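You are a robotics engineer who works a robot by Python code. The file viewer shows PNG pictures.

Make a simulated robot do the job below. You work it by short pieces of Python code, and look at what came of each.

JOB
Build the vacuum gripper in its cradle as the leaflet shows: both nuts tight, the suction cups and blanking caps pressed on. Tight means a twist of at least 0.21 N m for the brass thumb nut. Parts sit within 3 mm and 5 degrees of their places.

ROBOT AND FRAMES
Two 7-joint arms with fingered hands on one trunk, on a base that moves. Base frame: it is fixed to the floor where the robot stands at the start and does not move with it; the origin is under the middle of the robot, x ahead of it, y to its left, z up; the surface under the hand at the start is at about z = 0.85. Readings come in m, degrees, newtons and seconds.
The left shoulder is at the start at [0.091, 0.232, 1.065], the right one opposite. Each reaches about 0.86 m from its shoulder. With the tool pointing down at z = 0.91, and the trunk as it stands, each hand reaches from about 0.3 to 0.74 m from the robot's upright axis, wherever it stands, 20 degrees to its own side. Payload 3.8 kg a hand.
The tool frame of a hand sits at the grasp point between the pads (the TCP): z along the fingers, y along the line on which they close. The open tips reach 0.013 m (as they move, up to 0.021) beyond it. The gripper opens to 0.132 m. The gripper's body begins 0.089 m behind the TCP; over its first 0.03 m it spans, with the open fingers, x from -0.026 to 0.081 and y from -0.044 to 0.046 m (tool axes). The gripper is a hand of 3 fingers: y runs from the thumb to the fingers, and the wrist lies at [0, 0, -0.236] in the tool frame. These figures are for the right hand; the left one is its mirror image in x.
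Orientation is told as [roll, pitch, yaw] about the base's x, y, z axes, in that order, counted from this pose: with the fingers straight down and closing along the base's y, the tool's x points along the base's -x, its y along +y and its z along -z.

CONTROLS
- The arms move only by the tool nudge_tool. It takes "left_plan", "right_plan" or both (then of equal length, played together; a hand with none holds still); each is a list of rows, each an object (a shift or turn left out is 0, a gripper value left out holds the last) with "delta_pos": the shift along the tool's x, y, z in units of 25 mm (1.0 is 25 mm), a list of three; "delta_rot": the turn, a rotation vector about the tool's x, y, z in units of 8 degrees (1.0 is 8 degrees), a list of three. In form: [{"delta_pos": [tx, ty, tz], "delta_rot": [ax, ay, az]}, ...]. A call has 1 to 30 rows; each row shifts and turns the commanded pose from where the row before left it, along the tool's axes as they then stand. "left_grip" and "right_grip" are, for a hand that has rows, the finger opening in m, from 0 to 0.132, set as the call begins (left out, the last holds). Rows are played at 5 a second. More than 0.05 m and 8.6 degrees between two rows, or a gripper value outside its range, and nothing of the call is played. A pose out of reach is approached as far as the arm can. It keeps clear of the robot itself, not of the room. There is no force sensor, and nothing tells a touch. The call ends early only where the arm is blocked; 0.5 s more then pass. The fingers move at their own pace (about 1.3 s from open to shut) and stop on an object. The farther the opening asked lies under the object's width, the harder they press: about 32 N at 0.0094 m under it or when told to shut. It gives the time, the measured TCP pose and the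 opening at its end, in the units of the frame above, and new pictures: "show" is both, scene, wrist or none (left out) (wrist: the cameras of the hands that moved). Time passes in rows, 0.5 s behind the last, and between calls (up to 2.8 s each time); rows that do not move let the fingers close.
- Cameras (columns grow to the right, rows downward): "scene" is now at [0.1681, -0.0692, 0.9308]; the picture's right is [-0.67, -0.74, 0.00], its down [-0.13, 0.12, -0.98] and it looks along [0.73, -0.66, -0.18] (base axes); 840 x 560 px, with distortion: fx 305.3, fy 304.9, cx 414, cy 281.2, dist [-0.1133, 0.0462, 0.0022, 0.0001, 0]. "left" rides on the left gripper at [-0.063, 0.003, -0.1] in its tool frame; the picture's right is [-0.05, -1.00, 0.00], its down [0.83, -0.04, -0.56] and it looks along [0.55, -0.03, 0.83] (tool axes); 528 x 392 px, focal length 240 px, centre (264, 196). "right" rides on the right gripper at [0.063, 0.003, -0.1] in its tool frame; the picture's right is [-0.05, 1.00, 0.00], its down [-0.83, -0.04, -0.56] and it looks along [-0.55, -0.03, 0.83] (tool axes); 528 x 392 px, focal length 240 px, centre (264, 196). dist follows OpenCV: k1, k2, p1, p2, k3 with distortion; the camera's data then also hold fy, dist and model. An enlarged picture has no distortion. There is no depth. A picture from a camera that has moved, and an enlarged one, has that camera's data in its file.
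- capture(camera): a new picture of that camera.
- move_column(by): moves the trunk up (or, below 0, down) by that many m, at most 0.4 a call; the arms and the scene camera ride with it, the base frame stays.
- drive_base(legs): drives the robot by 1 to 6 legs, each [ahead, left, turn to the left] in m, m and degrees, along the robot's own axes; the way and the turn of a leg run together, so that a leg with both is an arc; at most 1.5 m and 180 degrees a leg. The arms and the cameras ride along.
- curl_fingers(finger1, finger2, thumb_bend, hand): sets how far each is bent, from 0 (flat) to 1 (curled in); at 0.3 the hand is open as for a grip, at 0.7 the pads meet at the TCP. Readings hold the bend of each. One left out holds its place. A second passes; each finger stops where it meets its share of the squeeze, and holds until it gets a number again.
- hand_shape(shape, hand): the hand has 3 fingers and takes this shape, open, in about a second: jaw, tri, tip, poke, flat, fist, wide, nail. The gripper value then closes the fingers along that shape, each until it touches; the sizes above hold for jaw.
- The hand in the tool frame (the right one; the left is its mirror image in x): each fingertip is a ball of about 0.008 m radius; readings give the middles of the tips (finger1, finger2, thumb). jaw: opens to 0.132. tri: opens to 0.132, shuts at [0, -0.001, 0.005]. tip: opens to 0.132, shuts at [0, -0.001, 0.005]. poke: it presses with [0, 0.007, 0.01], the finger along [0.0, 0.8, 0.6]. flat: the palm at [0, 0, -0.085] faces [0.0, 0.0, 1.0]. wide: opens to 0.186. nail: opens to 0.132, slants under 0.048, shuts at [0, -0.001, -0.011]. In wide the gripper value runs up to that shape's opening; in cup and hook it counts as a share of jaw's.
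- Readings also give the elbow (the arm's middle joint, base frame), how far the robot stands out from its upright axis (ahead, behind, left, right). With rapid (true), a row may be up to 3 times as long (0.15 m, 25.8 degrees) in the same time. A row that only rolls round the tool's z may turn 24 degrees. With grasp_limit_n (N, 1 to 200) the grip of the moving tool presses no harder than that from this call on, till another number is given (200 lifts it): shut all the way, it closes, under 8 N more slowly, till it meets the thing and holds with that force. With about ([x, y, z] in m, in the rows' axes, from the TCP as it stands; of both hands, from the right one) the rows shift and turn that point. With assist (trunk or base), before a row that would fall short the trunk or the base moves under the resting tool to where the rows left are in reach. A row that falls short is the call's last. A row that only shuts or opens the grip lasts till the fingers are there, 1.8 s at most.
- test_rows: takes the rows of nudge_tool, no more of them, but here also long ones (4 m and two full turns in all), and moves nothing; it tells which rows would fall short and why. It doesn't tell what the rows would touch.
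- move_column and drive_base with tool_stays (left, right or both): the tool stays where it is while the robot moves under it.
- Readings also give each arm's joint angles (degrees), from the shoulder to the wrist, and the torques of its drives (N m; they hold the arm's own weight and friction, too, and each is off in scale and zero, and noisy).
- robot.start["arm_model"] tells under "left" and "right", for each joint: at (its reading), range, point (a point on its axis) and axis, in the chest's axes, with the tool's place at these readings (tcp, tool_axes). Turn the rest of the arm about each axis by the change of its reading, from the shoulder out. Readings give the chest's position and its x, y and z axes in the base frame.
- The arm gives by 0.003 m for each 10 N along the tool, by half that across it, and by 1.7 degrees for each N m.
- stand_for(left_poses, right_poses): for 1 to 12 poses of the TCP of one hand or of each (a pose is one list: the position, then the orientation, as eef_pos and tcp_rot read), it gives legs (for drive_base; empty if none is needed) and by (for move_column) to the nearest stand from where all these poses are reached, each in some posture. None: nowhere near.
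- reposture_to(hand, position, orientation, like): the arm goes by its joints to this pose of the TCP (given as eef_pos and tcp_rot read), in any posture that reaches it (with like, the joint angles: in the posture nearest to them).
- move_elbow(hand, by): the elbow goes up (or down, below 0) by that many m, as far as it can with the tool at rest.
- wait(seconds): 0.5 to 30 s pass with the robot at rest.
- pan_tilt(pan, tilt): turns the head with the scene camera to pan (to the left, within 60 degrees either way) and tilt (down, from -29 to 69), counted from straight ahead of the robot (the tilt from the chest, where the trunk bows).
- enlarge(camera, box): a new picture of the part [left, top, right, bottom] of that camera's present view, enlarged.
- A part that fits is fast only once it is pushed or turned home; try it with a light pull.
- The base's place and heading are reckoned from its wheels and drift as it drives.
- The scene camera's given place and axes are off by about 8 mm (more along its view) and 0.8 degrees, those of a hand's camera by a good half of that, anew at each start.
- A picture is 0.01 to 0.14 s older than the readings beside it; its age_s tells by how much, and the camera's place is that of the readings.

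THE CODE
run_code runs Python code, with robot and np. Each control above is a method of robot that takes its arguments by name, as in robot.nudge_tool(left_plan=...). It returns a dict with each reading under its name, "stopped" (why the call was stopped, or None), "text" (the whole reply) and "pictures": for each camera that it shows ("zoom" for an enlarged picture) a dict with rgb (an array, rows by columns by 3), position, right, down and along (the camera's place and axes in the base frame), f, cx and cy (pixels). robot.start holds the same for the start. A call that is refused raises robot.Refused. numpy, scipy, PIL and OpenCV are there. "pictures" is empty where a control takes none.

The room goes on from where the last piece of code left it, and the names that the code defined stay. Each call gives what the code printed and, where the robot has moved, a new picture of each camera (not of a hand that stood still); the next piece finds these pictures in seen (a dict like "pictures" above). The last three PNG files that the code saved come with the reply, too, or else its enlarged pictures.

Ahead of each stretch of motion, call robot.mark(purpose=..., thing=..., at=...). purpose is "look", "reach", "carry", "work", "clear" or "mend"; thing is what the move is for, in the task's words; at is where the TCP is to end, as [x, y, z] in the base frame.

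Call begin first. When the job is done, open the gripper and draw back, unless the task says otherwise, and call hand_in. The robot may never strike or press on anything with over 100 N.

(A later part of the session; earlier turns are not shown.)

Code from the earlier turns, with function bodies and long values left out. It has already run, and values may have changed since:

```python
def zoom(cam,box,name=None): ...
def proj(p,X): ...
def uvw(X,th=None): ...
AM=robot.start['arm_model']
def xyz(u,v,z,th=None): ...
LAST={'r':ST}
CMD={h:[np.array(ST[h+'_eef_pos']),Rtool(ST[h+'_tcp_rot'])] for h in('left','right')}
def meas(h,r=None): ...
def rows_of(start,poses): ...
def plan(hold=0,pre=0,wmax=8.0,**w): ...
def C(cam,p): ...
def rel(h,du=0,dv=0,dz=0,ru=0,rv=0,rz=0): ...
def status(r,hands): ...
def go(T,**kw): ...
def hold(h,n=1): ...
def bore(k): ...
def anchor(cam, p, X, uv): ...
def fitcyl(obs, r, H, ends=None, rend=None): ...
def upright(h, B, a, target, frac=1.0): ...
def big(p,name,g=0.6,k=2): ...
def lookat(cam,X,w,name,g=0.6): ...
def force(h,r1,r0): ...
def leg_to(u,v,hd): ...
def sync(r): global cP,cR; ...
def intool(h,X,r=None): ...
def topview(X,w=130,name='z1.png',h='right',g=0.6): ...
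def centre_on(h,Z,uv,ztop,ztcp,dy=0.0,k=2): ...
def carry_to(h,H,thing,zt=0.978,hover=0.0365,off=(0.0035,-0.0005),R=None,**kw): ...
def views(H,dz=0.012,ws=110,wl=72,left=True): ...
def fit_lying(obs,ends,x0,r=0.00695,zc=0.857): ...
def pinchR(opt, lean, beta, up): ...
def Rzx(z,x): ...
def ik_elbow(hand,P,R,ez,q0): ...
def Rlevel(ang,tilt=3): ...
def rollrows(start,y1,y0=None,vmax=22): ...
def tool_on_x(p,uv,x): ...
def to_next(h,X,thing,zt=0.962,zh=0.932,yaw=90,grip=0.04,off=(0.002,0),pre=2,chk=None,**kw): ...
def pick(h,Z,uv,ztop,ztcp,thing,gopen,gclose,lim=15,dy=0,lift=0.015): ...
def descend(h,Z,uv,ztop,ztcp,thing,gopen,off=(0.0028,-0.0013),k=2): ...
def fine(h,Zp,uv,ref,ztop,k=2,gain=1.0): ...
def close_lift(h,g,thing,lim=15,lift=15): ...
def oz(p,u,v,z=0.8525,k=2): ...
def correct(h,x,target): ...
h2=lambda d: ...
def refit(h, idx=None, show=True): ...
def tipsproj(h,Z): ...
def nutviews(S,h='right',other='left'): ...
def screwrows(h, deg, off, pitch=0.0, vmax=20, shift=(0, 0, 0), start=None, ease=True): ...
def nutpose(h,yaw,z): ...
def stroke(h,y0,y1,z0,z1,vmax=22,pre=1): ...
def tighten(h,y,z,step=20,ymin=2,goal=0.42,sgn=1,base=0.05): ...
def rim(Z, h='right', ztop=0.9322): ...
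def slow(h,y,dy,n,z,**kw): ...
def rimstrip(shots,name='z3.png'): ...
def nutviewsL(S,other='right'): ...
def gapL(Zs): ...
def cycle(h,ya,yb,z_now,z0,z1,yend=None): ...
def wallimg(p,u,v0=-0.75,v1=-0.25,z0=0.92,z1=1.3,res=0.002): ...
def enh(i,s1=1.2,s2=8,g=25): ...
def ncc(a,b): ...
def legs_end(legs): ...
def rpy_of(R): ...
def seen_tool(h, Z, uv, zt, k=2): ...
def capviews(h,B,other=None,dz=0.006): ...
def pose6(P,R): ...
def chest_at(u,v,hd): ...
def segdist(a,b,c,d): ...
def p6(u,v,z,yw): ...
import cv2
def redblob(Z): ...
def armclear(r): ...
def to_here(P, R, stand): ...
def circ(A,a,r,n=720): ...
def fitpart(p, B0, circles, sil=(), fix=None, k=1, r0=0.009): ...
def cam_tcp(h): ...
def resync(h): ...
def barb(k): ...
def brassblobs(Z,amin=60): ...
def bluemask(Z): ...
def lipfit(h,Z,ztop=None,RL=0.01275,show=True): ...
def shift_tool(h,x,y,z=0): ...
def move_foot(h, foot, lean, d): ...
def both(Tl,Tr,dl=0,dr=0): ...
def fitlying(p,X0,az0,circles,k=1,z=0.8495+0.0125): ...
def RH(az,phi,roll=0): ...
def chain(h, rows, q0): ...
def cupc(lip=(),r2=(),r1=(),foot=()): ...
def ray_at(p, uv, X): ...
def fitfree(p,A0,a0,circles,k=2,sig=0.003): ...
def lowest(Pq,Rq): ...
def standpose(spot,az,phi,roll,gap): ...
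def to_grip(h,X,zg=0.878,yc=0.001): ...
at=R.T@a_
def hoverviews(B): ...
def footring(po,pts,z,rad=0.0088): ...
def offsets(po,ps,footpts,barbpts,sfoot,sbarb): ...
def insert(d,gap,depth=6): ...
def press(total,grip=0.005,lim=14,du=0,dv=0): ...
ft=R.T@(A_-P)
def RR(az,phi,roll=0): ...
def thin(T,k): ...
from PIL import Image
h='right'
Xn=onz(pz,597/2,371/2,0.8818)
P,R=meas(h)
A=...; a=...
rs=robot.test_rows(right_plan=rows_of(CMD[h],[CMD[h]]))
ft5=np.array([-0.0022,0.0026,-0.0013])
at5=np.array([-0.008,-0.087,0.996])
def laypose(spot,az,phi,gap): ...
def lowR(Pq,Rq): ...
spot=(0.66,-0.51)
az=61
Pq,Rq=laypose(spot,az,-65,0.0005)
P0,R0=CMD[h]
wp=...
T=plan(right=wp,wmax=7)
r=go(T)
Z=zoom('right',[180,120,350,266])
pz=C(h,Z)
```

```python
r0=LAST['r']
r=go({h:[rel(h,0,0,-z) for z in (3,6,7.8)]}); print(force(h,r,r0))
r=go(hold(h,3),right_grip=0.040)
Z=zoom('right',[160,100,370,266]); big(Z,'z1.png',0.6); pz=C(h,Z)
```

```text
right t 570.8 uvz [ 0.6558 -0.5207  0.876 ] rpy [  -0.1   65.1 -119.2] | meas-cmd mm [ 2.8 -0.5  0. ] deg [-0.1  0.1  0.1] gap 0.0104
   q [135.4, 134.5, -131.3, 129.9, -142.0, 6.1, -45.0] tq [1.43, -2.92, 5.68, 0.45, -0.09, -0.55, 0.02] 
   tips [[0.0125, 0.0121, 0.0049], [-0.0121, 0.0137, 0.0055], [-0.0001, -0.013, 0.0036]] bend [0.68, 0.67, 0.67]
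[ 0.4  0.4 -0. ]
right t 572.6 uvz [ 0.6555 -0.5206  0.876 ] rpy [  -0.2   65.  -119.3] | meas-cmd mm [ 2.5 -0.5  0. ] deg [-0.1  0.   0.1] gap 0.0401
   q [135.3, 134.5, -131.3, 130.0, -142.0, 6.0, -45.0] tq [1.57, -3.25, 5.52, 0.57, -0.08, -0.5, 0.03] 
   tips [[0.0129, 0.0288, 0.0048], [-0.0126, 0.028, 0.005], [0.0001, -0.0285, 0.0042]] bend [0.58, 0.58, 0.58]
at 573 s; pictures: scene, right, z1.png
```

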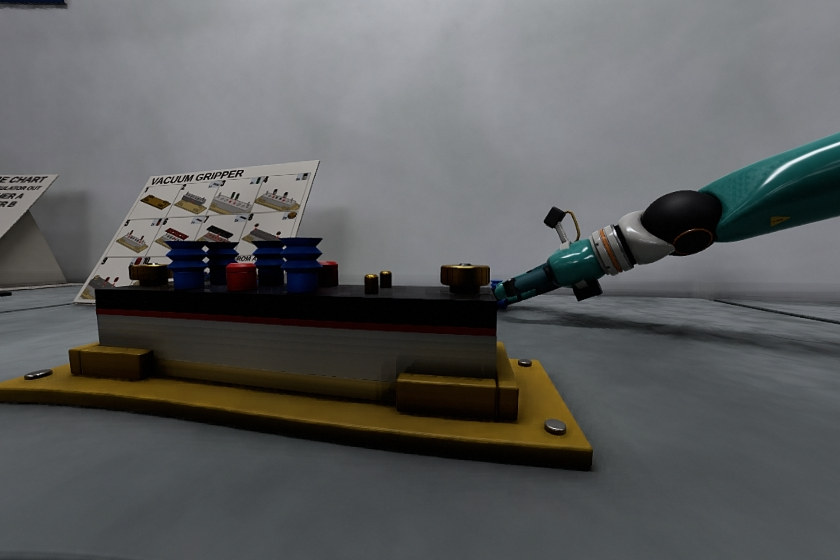

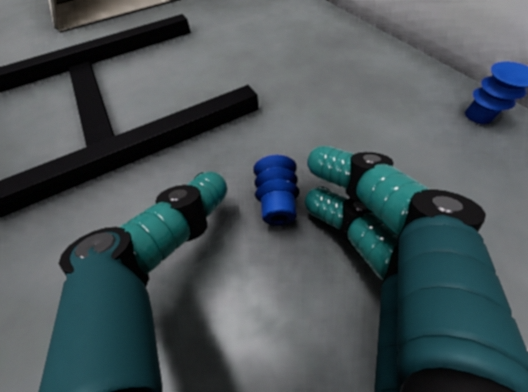

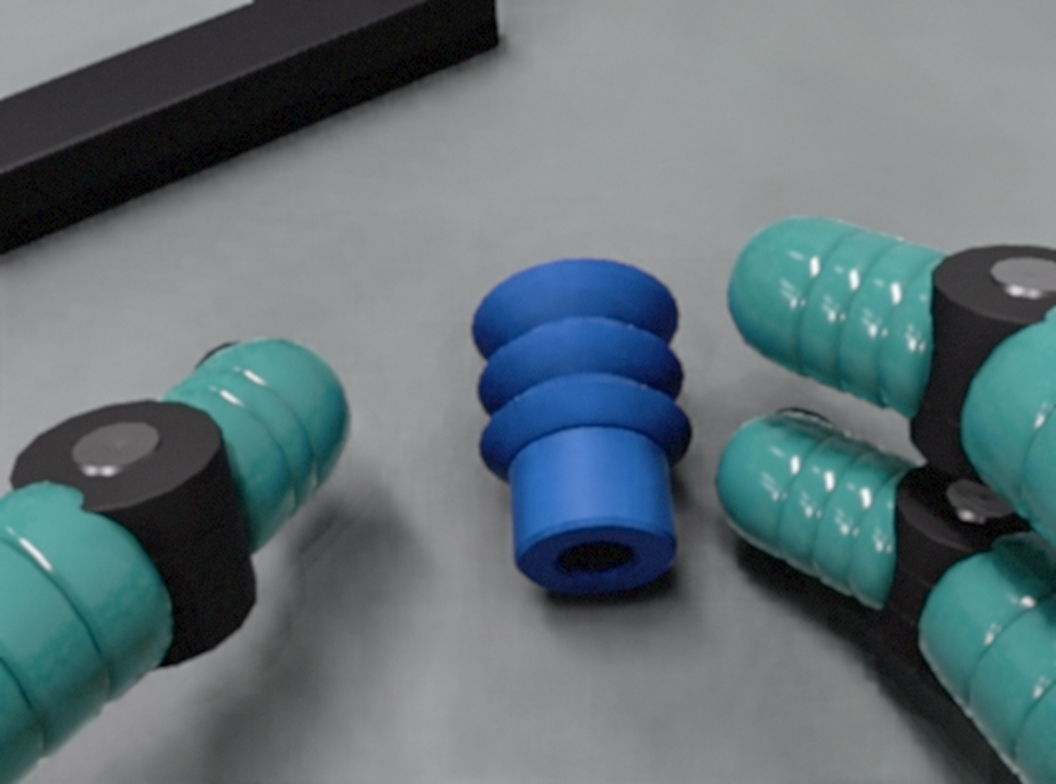

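```python
circ=cupc(lip=[(472,328),(500,281),(540,264),(580,259),(630,266),(665,287),(679,316)],r2=[(478,385),(500,348),(540,324),(585,317),(630,324),(665,345),(683,375)],r1=[(480,446),(500,409),(545,381),(590,374),(635,381),(672,402),(692,435)],foot=[(515,556),(550,528),(597,519),(650,525),(677,548),(650,581),(597,594),(545,586)])
Ak,ak=fitlying(pz,(0.652,-0.523),61,circ,k=2)
A,a=fitfree(pz,Ak,ak,circ,sig=0.004); print(uvw(A),uvw(a),np.degrees(np.arctan2(uvw(a)[1],uvw(a)[0])))
print('ft,at',ft,at)
```

```text
foot [ 0.6554 -0.5327  0.8625] azimuth foot->lip [62.7 -2. ] mid [ 0.6629 -0.518   0.8619] res [ 0.8  0.8  3.   4.3  3.7  2.  -0.7  0.7 -1.8 -5.5 -5.2 -3.   0.9  0.7  1.8  0.5 -5.  -5.1 -2.1  2.4  0.1  1.6  3.6  4.3  3.4  0.2 -1.2 -0.9  2.2
  1.  -3.5]
rms 2.7
[ 0.6553 -0.5328  0.8628] [ 0.4583  0.8878 -0.0424] 62.6972192600661
ft,at [0.0001 0.0016 0.022 ] [ 0.0212  0.0162 -0.9996]
at 573 s; pictures: none, as the robot has not moved
```

```python
azk=62.7
Rp=RR(azk,6); Gp=Ak+ak*0.0203; Gp[2]=0.8618
Pp=Gp-Rp@np.array([0,0.0,0.0047]); print(uvw(Pp))
P0,R0=CMD[h]
toG=[(P0+[0,0,0.03],RR(62,-55)),(Pp+[0,0,0.045],RR(azk,-25)),(Pp+[0,0,0.035],Rp),(Pp,Rp)]
for sp in [(0.66,-0.53),(0.68,-0.545),(0.70,-0.55),(0.66,-0.55),(0.72,-0.555)]:
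    out=[]
    for az in (44,48,52,56,60,64):
        S=xyz(sp[0],sp[1],0.871)
        rows=toG+[(Pp+[0,0,0.03],RR(azk,0)),(S+[0,0,0.035],RR(az,-45)),(S+[0,0,0.02],RR(az,-76.5)),(S,RR(az,-76.5)),(S+[0,0,0.048],RR(az,-72)),(S+[0,0,0.05],RR(az,0)),(S,RR(az,0))]
        rt=robot.test_rows(right_plan=rows_of(CMD[h],rows)); ok='every row is in reach' in rt['text']
        out.append((az,'OK' if ok else rt['text'][:40]))
    print(sp,out)
```

```text
[ 0.6649 -0.5142  0.8665]
(0.66, -0.53) [(44, 'right hand would fall short: row 7, 8 (r'), (48, 'right hand would fall short: row 7, 8 (r'), (52, 'right hand would fall short: row 7, 8 (r'), (56, 'right hand would fall short: row 8 (row '), (60, 'OK'), (64, 'right hand would fall short: row 8 (row ')]
(0.68, -0.545) [(44, 'right hand would fall short: row 7, 8 (r'), (48, 'right hand would fall short: row 7, 8 (r'), (52, 'right hand would fall short: row 8 (row '), (56, 'right hand would fall short: row 10, 11 '), (60, 'OK'), (64, 'right hand would fall short: row 8 (row ')]
(0.7, -0.55) [(44, 'right hand would fall short: row 7, 8 (r'), (48, 'right hand would fall short: row 8 (row '), (52, 'right hand would fall short: row 8 (row '), (56, 'OK'), (60, 'right hand would fall short: row 8 (row '), (64, 'right hand would fall short: row 8 (row ')]
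(0.66, -0.55) [(44, 'right hand would fall short: row 7, 8 (r'), (48, 'right hand would fall short: row 7, 8 (r'), (52, 'right hand would fall short: row 7, 8 (r'), (56, 'right hand would fall short: row 8, 10, '), (60, 'right hand would fall short: row 7, 8 (r'), (64, 'right hand would fall short: row 8 (row ')]
(0.72, -0.555) [(44, 'right hand would fall short: row 8 (row '), (48, 'right hand would fall short: row 8 (row '), (52, 'right hand would fall short: row 8 (row '), (56, 'right hand would fall short: row 8 (row '), (60, 'right hand would fall short: row 8 (row '), (64, 'right hand would fall short: row 8 (row ')]
at 573 s; pictures: scene
```

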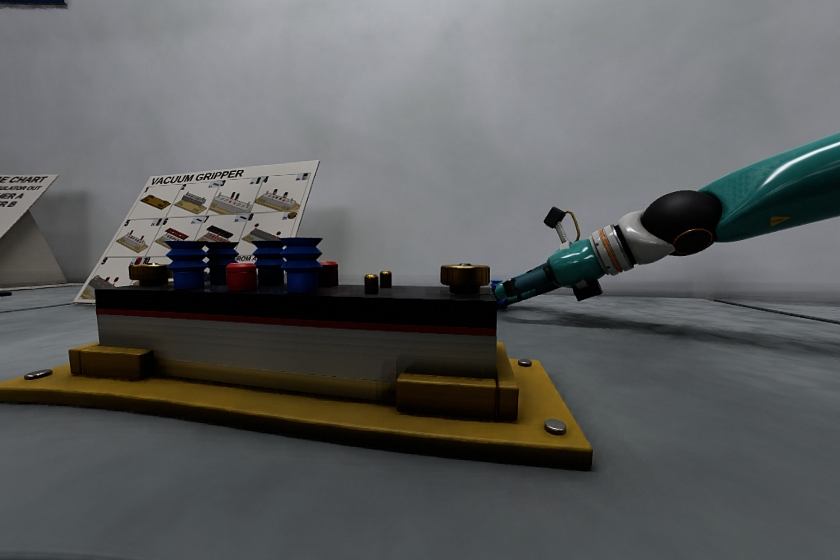

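```python
robot.mark(purpose='mend',thing='dropped suction cup: regrip it lying',at=[float(x) for x in Pp])
P0,R0=CMD[h]
wp=[(P0+[0,0,0.018],RR(61.5,-58),0.02,0.01),(Pp+[0,0,0.034],RR(azk,-12),0.02,0.012),(Pp+[0,0,0.016],Rp,0.012,0.005),(Pp+[0,0,0.001],Rp,0.008,0)]
T=plan(right=wp); print(len(T[h]))
r=go(T)
Z=zoom('right',[160,100,370,266]); big(Z,'z1.png',0.6); pz=C(h,Z)
t=np.linspace(0,2*np.pi,60)[:,None]
def drawcup(p,Z,A,a,name,k=2):
    im=cv2.resize(((Z['rgb']/255.)**0.6*255).astype('uint8'),None,fx=k,fy=k,interpolation=cv2.INTER_CUBIC)
    e1=np.cross(a,[0.1,0.2,1]);e1/=np.linalg.norm(e1);e2=np.cross(a,e1)
    for hg,rad,_ in cupc():
        for q in proj(p,A+a*hg+rad*(np.cos(t)*e1+np.sin(t)*e2))*k: cv2.circle(im,(int(q[0]),int(q[1])),1,(255,255,0),-1)
    Image.fromarray(im).save(name)
drawcup(pz,Z,Ak,ak,'z2.png')
```

```text
14
right t 576.0 uvz [ 0.6651 -0.5145  0.868 ] rpy [   0.    -6.1 -117.3] | meas-cmd mm [ 0.2 -0.3  0.5] deg [ 0.  -0.1  0. ] gap 0.0401
   q [92.2, 88.9, -54.2, 93.6, -82.9, 100.1, -80.6] tq [10.37, 7.71, 5.85, -0.4, -0.09, 0.1, 0.04] 
   tips [[0.0129, 0.0288, 0.0048], [-0.0126, 0.028, 0.005], [0.0001, -0.0285, 0.0042]] bend [0.58, 0.58, 0.58]
at 576 s; pictures: scene, right, z1.png, z2.png
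```

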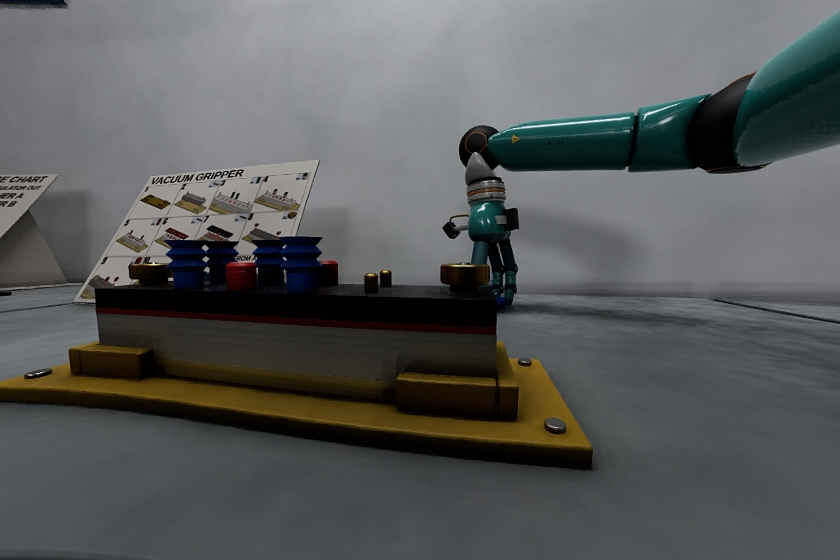

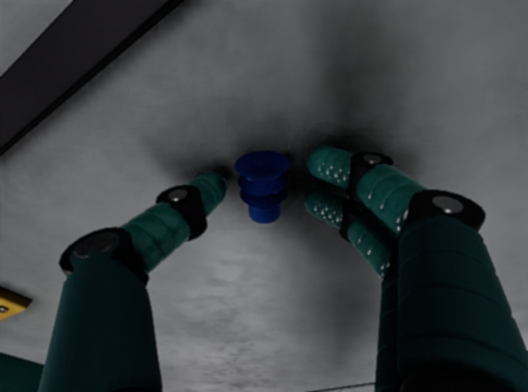

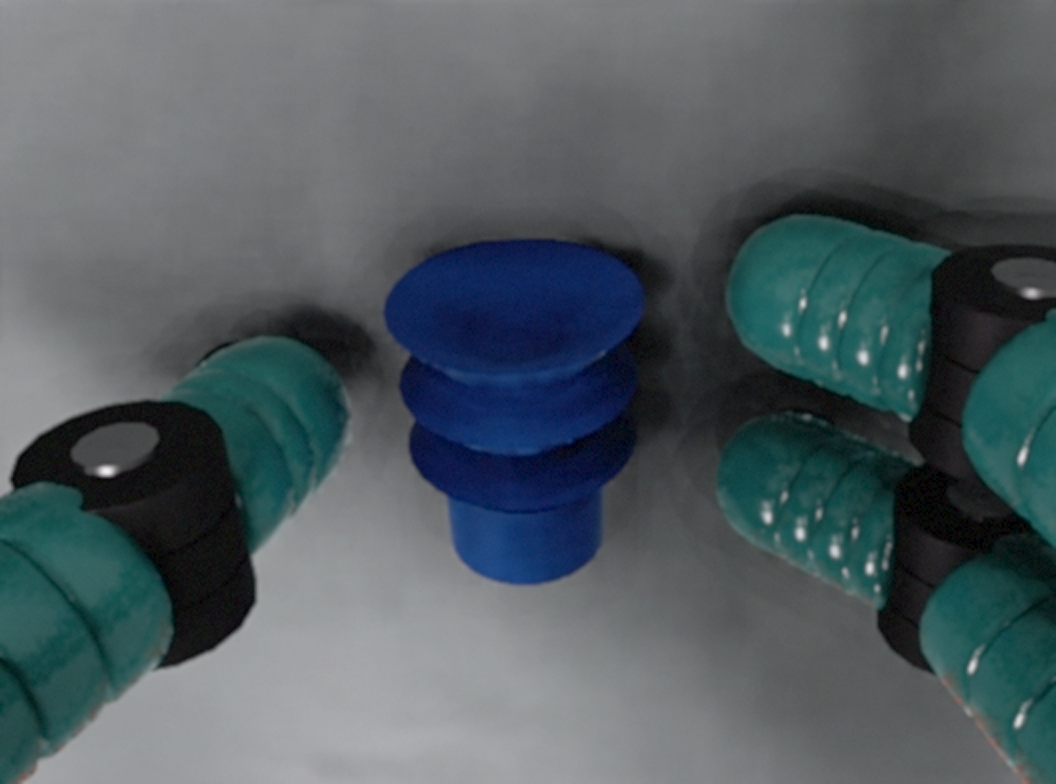

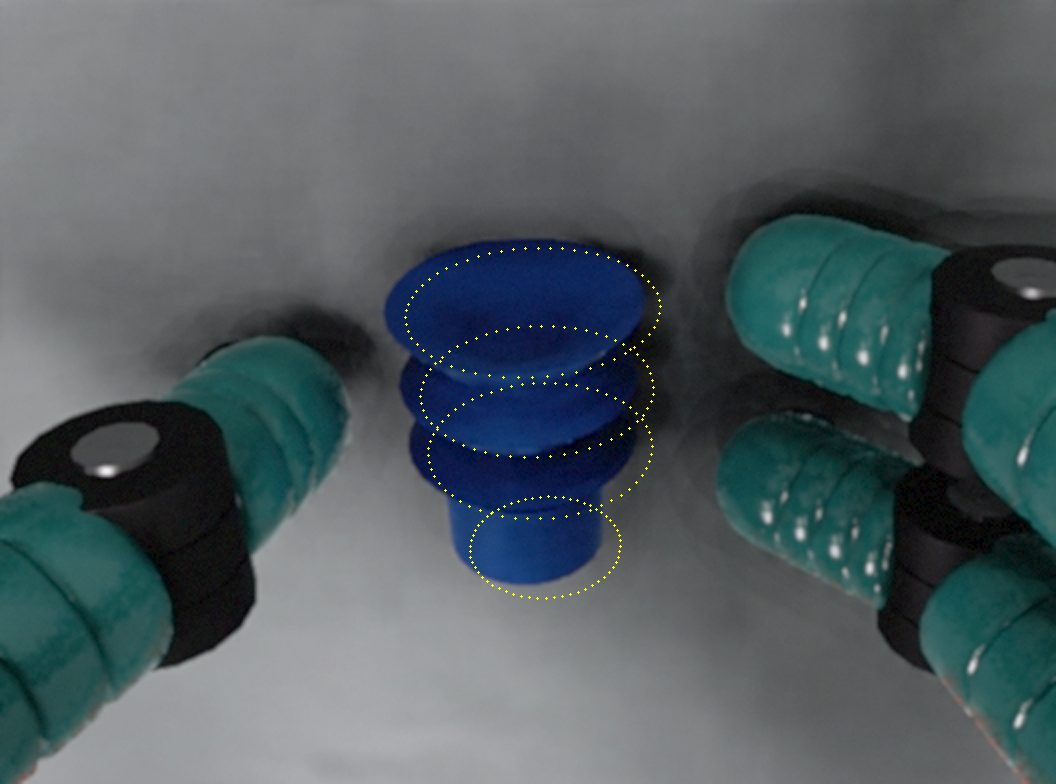

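```python
circ=cupc(lip=[(385,312),(410,271),(460,247),(520,239),(580,245),(625,268),(644,300),(620,340),(570,365),(505,374),(440,364),(402,343)],r2=[(400,388),(420,422),(470,447),(520,454),(580,441),(620,413),(637,380)],r1=[(410,446),(430,481),(480,505),(525,510),(580,499),(620,472),(636,438)],foot=[(454,545),(480,572),(527,583),(575,571),(601,540)])
Ak,ak=fitlying(pz,(0.655,-0.532),62.7,circ,k=2)
P,R=meas(h); print('foot tool',(R.T@(Ak-P)*1000).round(1),'axis',(R.T@ak).round(3),'groove',(R.T@(Ak+ak*0.0195-P)*1000).round(1))
```

```text
foot [ 0.6539 -0.5311  0.8607] azimuth foot->lip [62.3  0.5] mid [ 0.6616 -0.5165  0.8609] res [ 2.4 -0.1 -1.2 -2.3 -1.1 -1.   1.7 -0.3 -0.6 -0.9 -0.5  0.4  3.  -0.2 -0.   2.4  1.6 -0.2  1.6  1.1 -1.3 -1.8 -0.7  0.3  0.6  2.   0.5 -2.2 -2.3
 -1.  -0.3 -2.6  0.9]
foot tool [-19.   -2.4   9.4] axis [ 0.993  0.007 -0.116] groove [ 0.3 -2.2  7.1]
at 576 s; pictures: none, as the robot has not moved
```

```python
r=go({h:[shift_tool(h,0.6,-2.2,2.0)]*2})
r=go(hold(h,5),right_grip=0.008,grasp_limit_n=7)
Z=zoom('right',[180,120,350,266]); big(Z,'z1.png',0.6); pz=C(h,Z)
```

```text
right t 576.5 uvz [ 0.6647 -0.5131  0.8657] rpy [   0.1   -6.1 -117.3] | meas-cmd mm [ 1.6 -0.2  0.3] deg [-0.1 -0.1  0. ] gap 0.0401
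   q [92.1, 88.6, -54.2, 93.9, -83.0, 100.0, -80.2] tq [10.93, 7.39, 5.58, -0.26, 0.01, 0.1, 0.09] 
   tips [[0.0129, 0.0288, 0.0048], [-0.0126, 0.028, 0.005], [0.0001, -0.0285, 0.0042]] bend [0.58, 0.58, 0.58]
right t 578.9 uvz [ 0.6646 -0.5142  0.8665] rpy [   0.1   -6.  -117.2] | meas-cmd mm [ 1.5 -1.3  1.1] deg [-0.1  0.  -0.1] gap 0.021
   q [92.0, 88.9, -54.1, 94.2, -83.0, 99.7, -80.1] tq [9.35, 8.4, 5.31, -0.31, 0.04, 0.27, 0.01] 
   tips [[0.0118, 0.0186, 0.0053], [-0.0124, 0.0173, 0.0052], [-0.0002, -0.0185, 0.0038]] bend [0.64, 0.64, 0.64]
at 579 s; pictures: scene, right, z1.png
```

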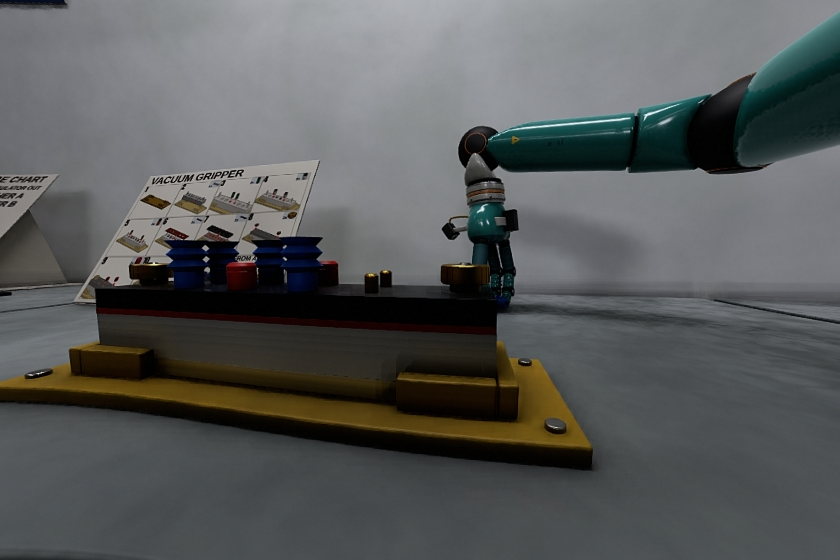

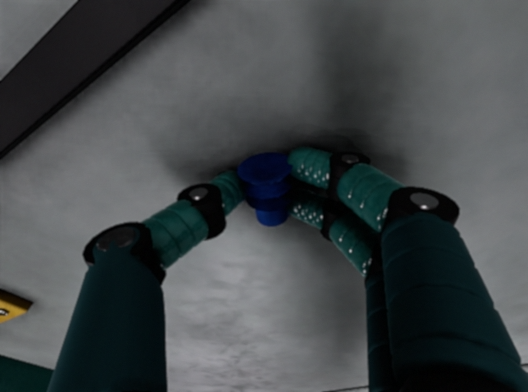

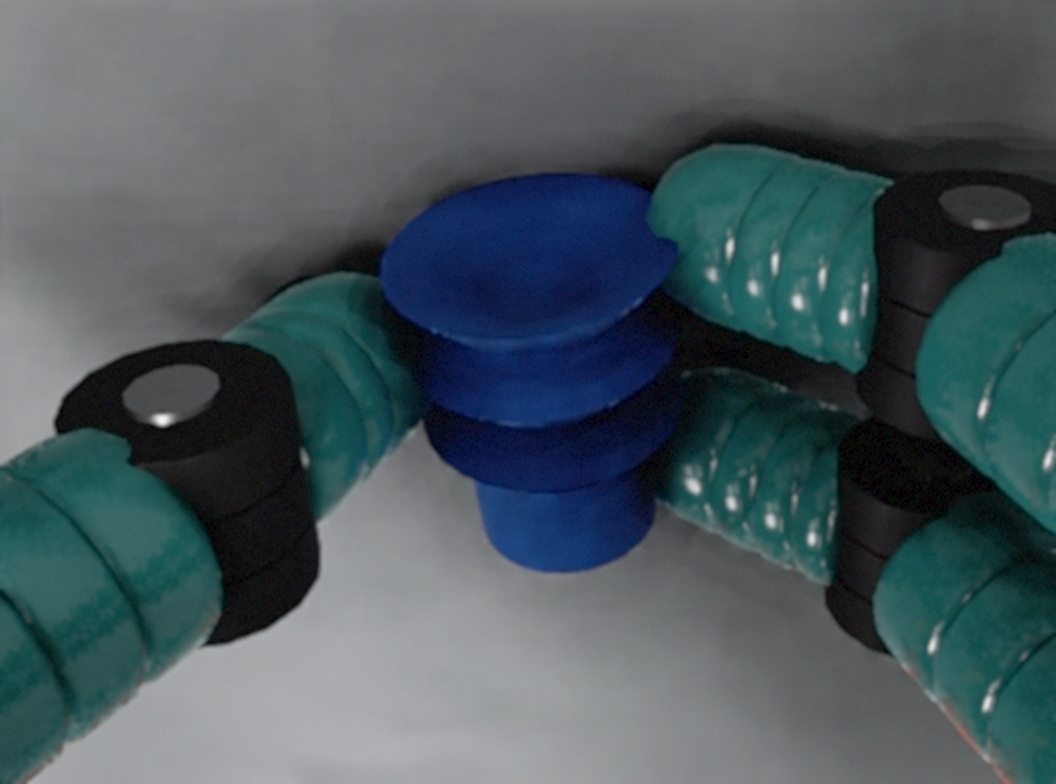

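```python
circ=cupc(lip=[(380,270),(405,222),(470,186),(550,173),(620,183),(672,262),(640,301),(580,331),(510,342),(440,330),(398,305)],r2=[(435,395),(480,417),(535,424),(600,410),(650,381),(675,345)],r1=[(427,432),(450,465),(500,486),(550,491),(610,478),(655,452)],foot=[(484,535),(510,561),(558,573),(610,561),(645,535)])
P,R=meas(h); A,a=fitfree(pz,Ak,ak,circ,sig=0.003)
ft=R.T@(A-P); at=R.T@a; print((ft*1000).round(1),at.round(3),uvw(A),uvw(a))
def standR(spot,az,phi,roll,gap):
    Rq=RR(az,phi,roll); aw=Rq@at; tilt=np.arccos(aw[2]); F=xyz(spot[0],spot[1],0.8495+gap+0.0085*np.sin(tilt)); return F-Rq@ft,Rq,np.degrees(tilt)
for phi in (-72,-74,-76.5):
  for roll in (-3,0,3,5):
    Pq,Rq,tl=standR((0.675,-0.535),60,phi,roll,0); print(phi,roll,'tilt %.1f'%tl,uvw(Pq),{k:float(v) for k,v in lowR(Pq,Rq).items()})
```

```text
rms 1.76
[-19.3   0.9   8.4] [ 0.989 -0.07  -0.132] [ 0.6562 -0.5325  0.8602] [0.3934 0.9189 0.0279]
-72 -3 tilt 12.5 [ 0.6724 -0.5358  0.8723] {'neck finger': 2.6, 'nail': 3.0, 'knuckle1': 7.8, 'k1b': 6.3, 'knuckle2': 16.2, 'box': 15.3, 'palm': 25.7, 'wrist': 55.7}
-72 0 tilt 11.1 [ 0.6733 -0.5363  0.8721] {'neck finger': 1.6, 'nail': 1.7, 'knuckle1': 5.9, 'k1b': 4.0, 'knuckle2': 13.1, 'box': 14.5, 'palm': 23.5, 'wrist': 55.6}
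-72 3 tilt 10.5 [ 0.6742 -0.5368  0.8721] {'neck finger': 0.6, 'nail': 0.4, 'knuckle1': 4.0, 'k1b': 1.8, 'knuckle2': 10.2, 'box': 13.9, 'palm': 21.5, 'wrist': 55.5}
-72 5 tilt 10.5 [ 0.6747 -0.5371  0.872 ] {'neck finger': -0.0, 'nail': -0.4, 'knuckle1': 2.9, 'k1b': 0.5, 'knuckle2': 8.3, 'box': 13.6, 'palm': 20.2, 'wrist': 55.5}
-74 -3 tilt 10.9 [ 0.672  -0.5364  0.8719] {'neck finger': 2.4, 'nail': 3.1, 'knuckle1': 6.9, 'k1b': 5.6, 'knuckle2': 14.3, 'box': 11.0, 'palm': 22.1, 'wrist': 47.5}
-74 0 tilt 9.3 [ 0.6729 -0.5369  0.8718] {'neck finger': 1.3, 'nail': 1.7, 'knuckle1': 4.9, 'k1b': 3.3, 'knuckle2': 11.2, 'box': 10.2, 'palm': 19.9, 'wrist': 47.3}
-74 3 tilt 8.5 [ 0.6738 -0.5374  0.8717] {'neck finger': 0.3, 'nail': 0.4, 'knuckle1': 3.0, 'k1b': 1.0, 'knuckle2': 8.2, 'box': 9.5, 'palm': 17.8, 'wrist': 47.2}
-74 5 tilt 8.5 [ 0.6744 -0.5378  0.8717] {'neck finger': -0.3, 'nail': -0.4, 'knuckle1': 1.9, 'k1b': -0.4, 'knuckle2': 6.3, 'box': 9.2, 'palm': 16.5, 'wrist': 47.2}
-76.5 -3 tilt 9.1 [ 0.6716 -0.5372  0.8715] {'neck finger': 2.1, 'nail': 3.1, 'knuckle1': 5.8, 'k1b': 4.8, 'knuckle2': 12.0, 'box': 5.6, 'palm': 17.7, 'wrist': 37.1}
-76.5 0 tilt 7.1 [ 0.6724 -0.5377  0.8713] {'neck finger': 0.9, 'nail': 1.7, 'knuckle1': 3.7, 'k1b': 2.3, 'knuckle2': 8.8, 'box': 4.8, 'palm': 15.4, 'wrist': 36.9}
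-76.5 3 tilt 6.0 [ 0.6733 -0.5382  0.8712] {'neck finger': -0.2, 'nail': 0.3, 'knuckle1': 1.8, 'k1b': 0.0, 'knuckle2': 5.7, 'box': 4.1, 'palm': 13.2, 'wrist': 36.8}
-76.5 5 tilt 6.0 [ 0.6739 -0.5386  0.8712] {'neck finger': -0.8, 'nail': -0.5, 'knuckle1': 0.6, 'k1b': -1.4, 'knuckle2': 3.8, 'box': 3.7, 'palm': 11.9, 'wrist': 36.7}
at 579 s; pictures: none, as the robot has not moved
```

```python
P0,R0=CMD[h]; best=None
for spot,az in [((0.675,-0.535),60),((0.68,-0.54),59),((0.67,-0.535),60),((0.685,-0.54),58),((0.665,-0.525),61)]:
    Pq,Rq,tl=standR(spot,az,-76,0,0)
    wp=[(P0+[0,0,0.02],RR(62,0),0.012,0.01),(Pq+[0,0,0.028],RR(az,-55),0.02,0.012),(Pq+[0,0,0.016],Rq,0.012,0.005),(Pq+[0,0,0.006],Rq,0.006,0)]
    T=plan(right=wp,wmax=7)
    rows=T[h]+[(Pq-[0,0,0.002],Rq),(Pq+[0,0,0.024],Rq),(Pq+[0,0,0.046],RR(az,-68)),(Pq+[0,0,0.05],RR(az,-30)),(Pq+[0,0,0.04],RR(az,0))]
    rt=robot.test_rows(right_plan=rows_of(CMD[h],rows)); ok='every row is in reach' in rt['text']; print(spot,az,len(T[h]),ok or rt['text'][:200])
    if ok: best=(spot,az); break
assert best
robot.mark(purpose='mend',thing='dropped suction cup: stand it neck down',at=[float(x) for x in Pq])
r=go(T)
Z=zoom('right',[180,120,350,266]); big(Z,'z1.png',0.6); pz=C(h,Z)
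Zs=lookat('scene',uvw(Pq)+[0,-0.03,0],140,'z2.png',0.5); ps=C('scene',Zs)
```

```text
(0.675, -0.535) 60 16 True
right t 582.7 uvz [ 0.6735 -0.539   0.8766] rpy [  -1.3   75.9 -121.3] | meas-cmd mm [ 1.  -1.5 -0.8] deg [ 0.  -0.1  0.3] gap 0.0203
   q [154.0, 147.3, -145.7, 123.8, -48.1, 4.5, -151.2] tq [0.57, -7.23, 5.97, 1.59, -0.04, -0.25, 0.08] 
   tips [[0.0118, 0.0186, 0.0053], [-0.0124, 0.0173, 0.0052], [-0.0003, -0.0176, 0.0023]] bend [0.64, 0.65, 0.64]
at 583 s; pictures: scene, right, z1.png, z2.png
```

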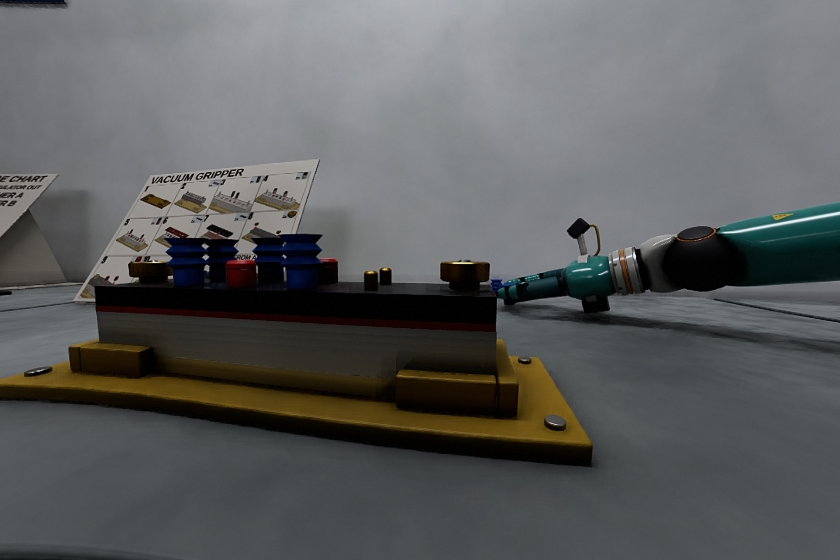

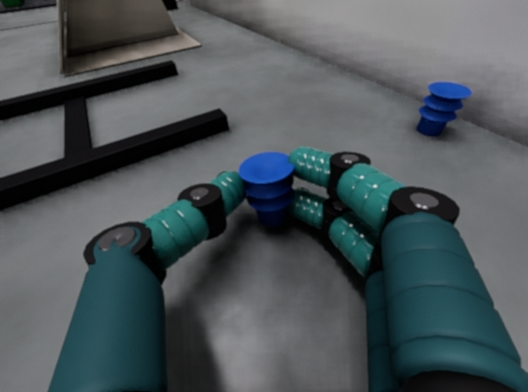

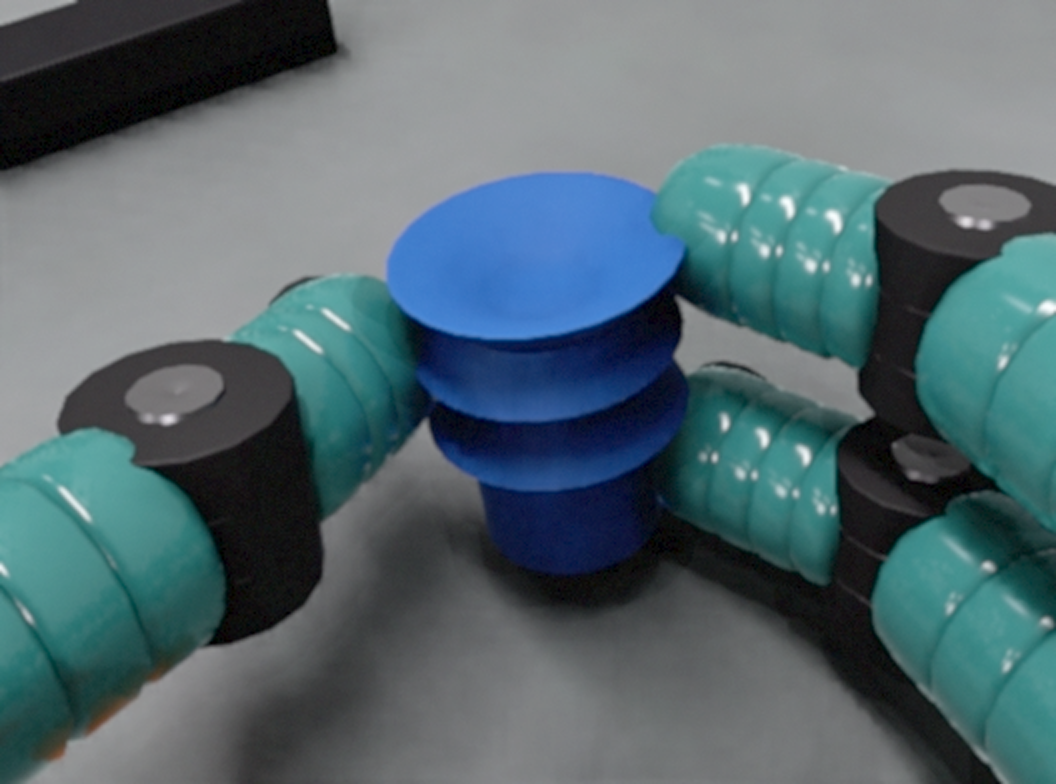

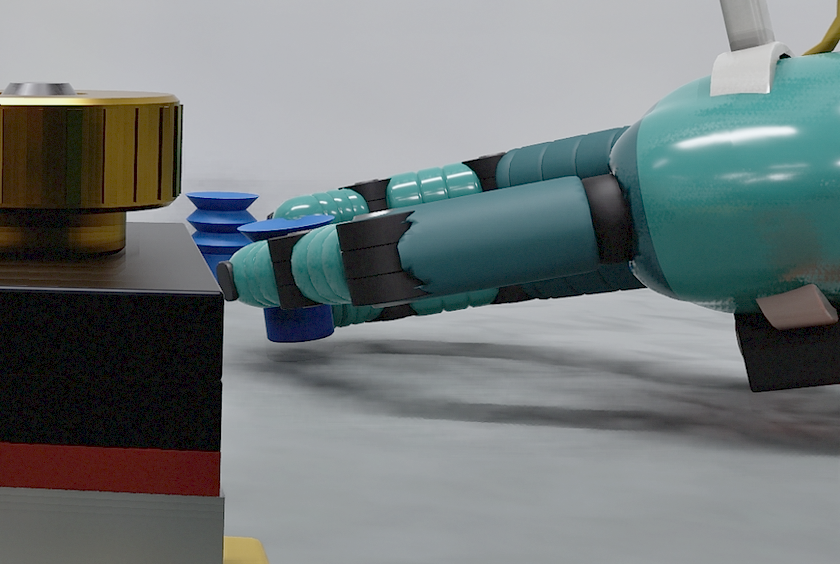

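```python
r0=LAST['r']
rows=[rel(h,0,0,-z) for z in (2.5,4.6,5.8)]
Pq,Rq=rows[-1]
rt=robot.test_rows(right_plan=rows_of(CMD[h],rows+[(Pq+[0,0,0.024],Rq),(Pq+[0,0,0.046],RR(60,-68)),(Pq+[0,0,0.05],RR(60,-30)),(Pq+[0,0,0.04],RR(60,0))])); print(rt['text'][:300])
r=go({h:rows}); print(force(h,r,r0))
Z=zoom('right',[180,120,350,266]); big(Z,'z1.png',0.6); pz=C(h,Z)
Zs=lookat('scene',uvw(Pq)+[0,-0.03,0],140,'z2.png',0.5); ps=C('scene',Zs)
```

```text
every row is in reach
right fingertips at the last pose, as now bent (base frame): [[0.472, -0.741, 0.906], [0.453, -0.756, 0.906], [0.44, -0.721, 0.909]]
right t 583.5 uvz [ 0.6718 -0.5377  0.8715] rpy [  -1.1   75.9 -121.1] | meas-cmd mm [-0.8 -0.2 -0.1] deg [ 0.  -0.1  0.3] gap 0.0203
   q [154.2, 147.0, -147.1, 123.3, -37.9, 3.9, -161.9] tq [0.86, -6.96, 5.76, 1.68, -0.03, -0.12, 0.05] 
   tips [[0.0118, 0.0186, 0.0053], [-0.0124, 0.0173, 0.0052], [-0.0003, -0.0176, 0.0023]] bend [0.64, 0.65, 0.64]
[-0.4  0.1 -0.2]
at 584 s; pictures: scene, right, z1.png, z2.png
```

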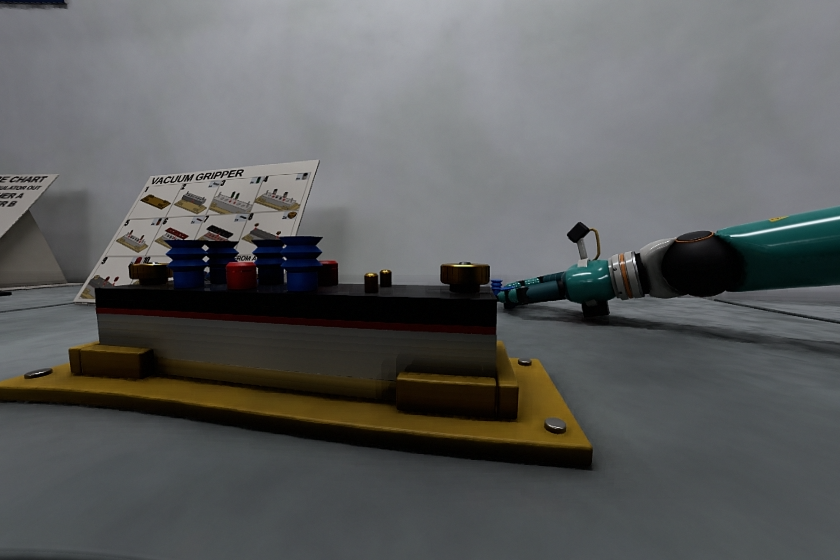

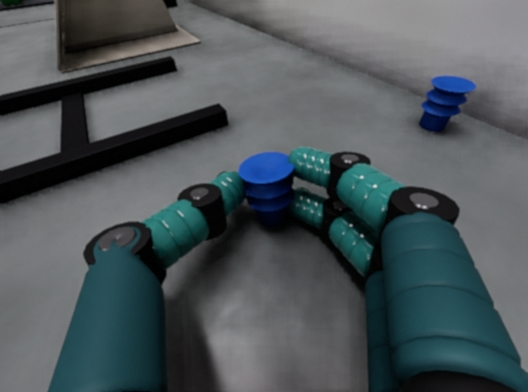

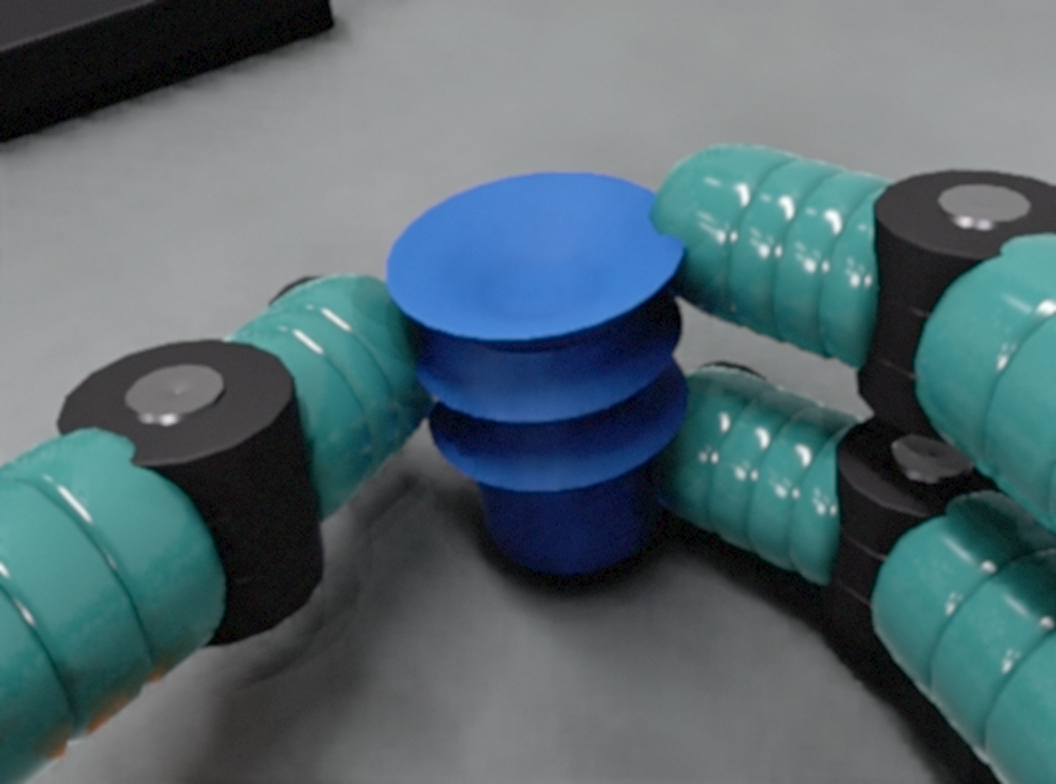

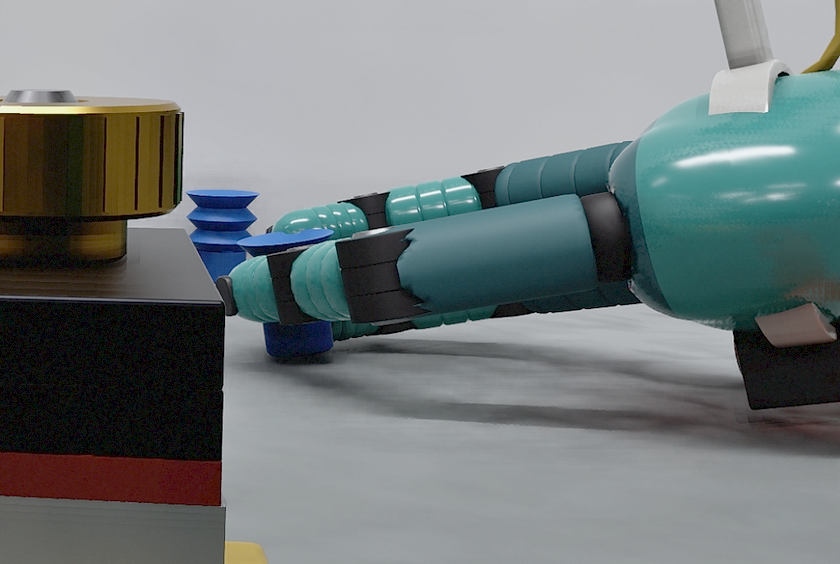

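```python
r=go({h:[rel(h,0,0,-1.1)]*2}); print(force(h,r,r0))
r=go(hold(h,3),right_grip=0.036)
Z=zoom('right',[160,100,370,266]); big(Z,'z1.png',0.6); pz=C(h,Z)
Zs=lookat('scene',uvw(Pq)+[0,-0.03,0],140,'z2.png',0.5); ps=C('scene',Zs)
```

```text
right t 584.3 uvz [ 0.6725 -0.539   0.8716] rpy [  -1.2   75.9 -121.1] | meas-cmd mm [ 0.  -1.4  1.1] deg [ 0.1 -0.1  0.3] gap 0.0202
   q [154.3, 147.2, -147.2, 123.1, -38.0, 4.1, -161.9] tq [-0.12, -8.0, 5.85, 2.15, 0.07, -0.19, 0.06] 
   tips [[0.0118, 0.0186, 0.0053], [-0.0124, 0.0173, 0.0052], [-0.0003, -0.0176, 0.0023]] bend [0.64, 0.65, 0.64]
[-0.3  0.8 -0.2]
right t 586.0 uvz [ 0.6724 -0.5388  0.8717] rpy [  -1.2   75.9 -121. ] | meas-cmd mm [-0.2 -1.3  1.2] deg [ 0.2 -0.1  0.2] gap 0.0357
   q [154.3, 147.2, -147.2, 123.2, -38.0, 4.1, -161.9] tq [0.44, -7.25, 5.76, 1.87, 0.06, -0.17, 0.04] 
   tips [[0.0124, 0.0257, 0.0047], [-0.0118, 0.0266, 0.0049], [-0.0001, -0.0273, 0.004]] bend [0.59, 0.59, 0.59]
at 586 s; pictures: scene, right, z1.png, z2.png
```

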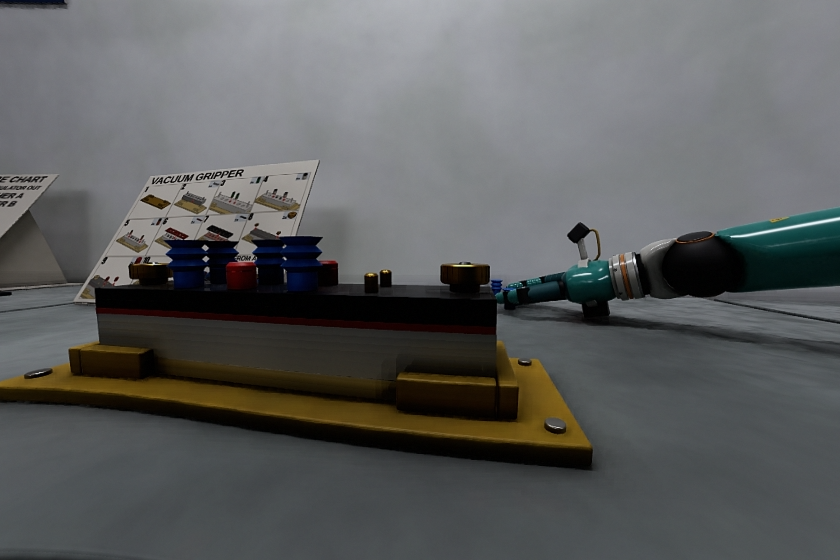

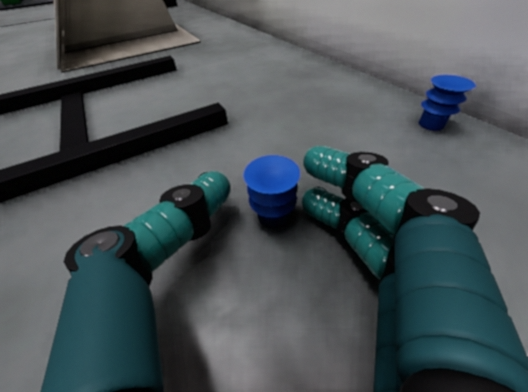

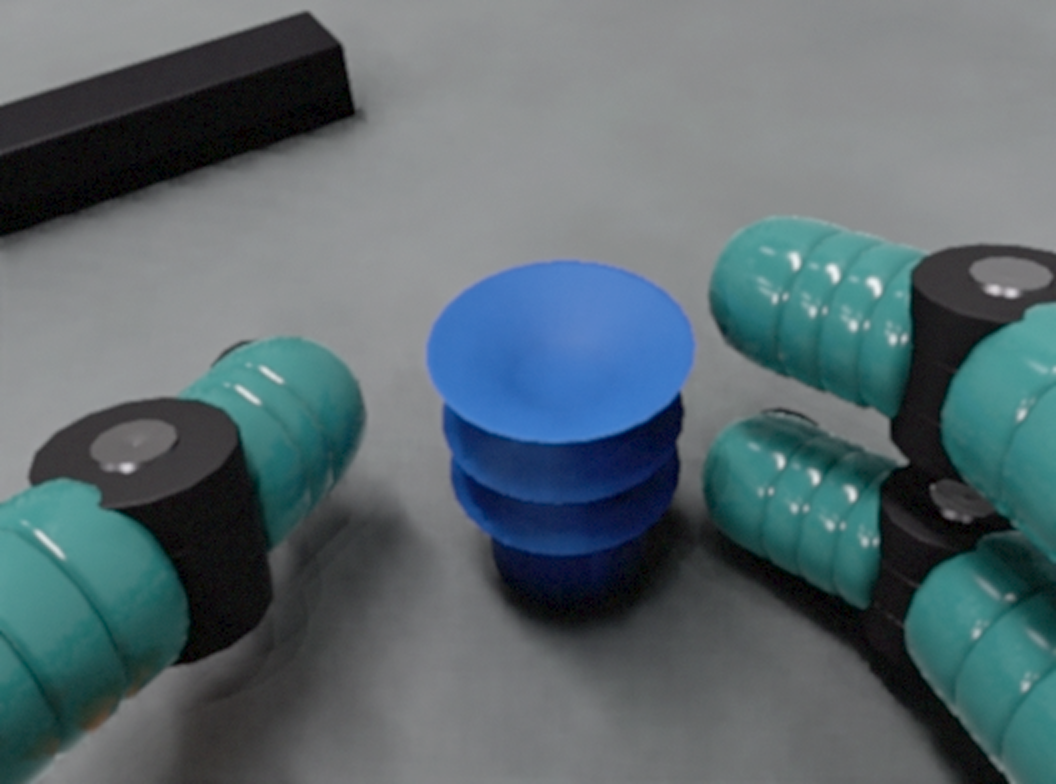

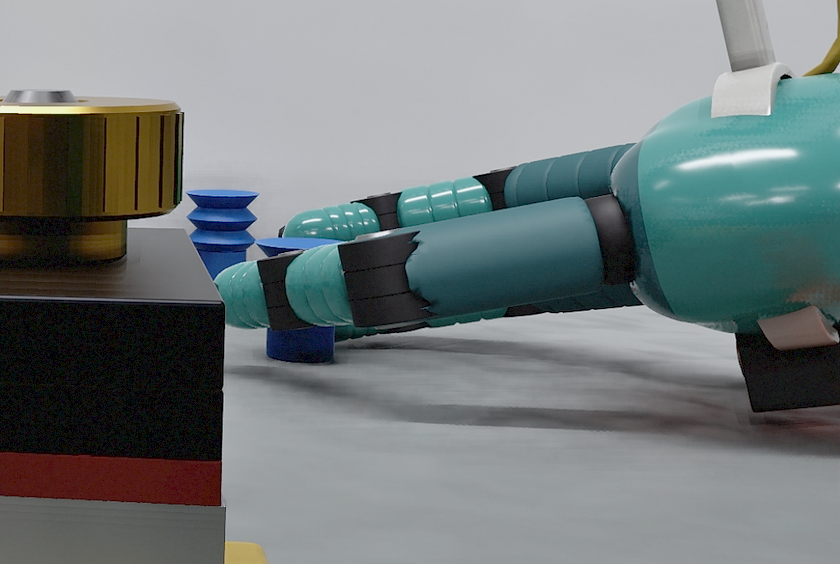

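```python
circ=cupc(lip=[(427,355),(450,303),(500,273),(570,261),(640,278),(680,308),(695,347),(672,398),(620,431),(555,443),(490,430),(445,397)],r2=[(445,430),(470,471),(520,496),(565,502),(620,491),(665,458),(683,420)],r1=[(453,485),(480,527),(525,550),(570,555),(620,544),(660,515),(679,470)])
P,R=meas(h); A,a=fitfree(pz,np.r_[(P+R@ft)[:2],0.8495],np.array([0,0,1.]),circ,sig=0.003); print(uvw(A),uvw(a))
c5=A+a*0.016; R180=RR(0,0)
hov=np.r_[c5[:2],0.911]-R180[:,1]*0.001
P0,R0=CMD[h]
wp=[(P0+[0,0,0.03],R0,0.012,0.008),(P0+[0,0,0.05],RR(58,-62),0.02,0.01),(hov+[0,0,0.014],RR(35,-22),0.02,0.008),(hov,R180,0.012,0)]
T=plan(right=wp); print(len(T[h]))
rt=robot.test_rows(right_plan=rows_of(CMD[h],T[h])); print(rt['text'][:200])
print([ (round((p[2]-0.8495)*1000), min(lowR(p,q)['neck finger'],lowR(p,q)['nail'])) for p,q in T[h]])
```

```text
rms 1.44
[ 0.6749 -0.5392  0.8492] [-0.0013 -0.0112  0.9999]
18
right hand would fall short: row 9 (row 9: joint 2 at its end (1 is at the shoulder); short by 0.001 m and 6.0 degrees; another posture of the arm reaches the last pose; with assist the robot looks fo
[(28, np.float64(6.6)), (39, np.float64(18.3)), (51, np.float64(30.1)), (59, np.float64(37.8)), (68, np.float64(45.5)), (72, np.float64(48.5)), (72, np.float64(48.7)), (73, np.float64(49.4)), (74, np.float64(50.6)), (75, np.float64(52.3)), (75, np.float64(54.0)), (73, np.float64(52.6)), (70, np.float64(50.6)), (68, np.float64(48.9)), (65, np.float64(47.5)), (63, np.float64(46.6)), (62, np.float64(46.1)), (62, np.float64(46.0))]
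at 586 s; pictures: scene
```

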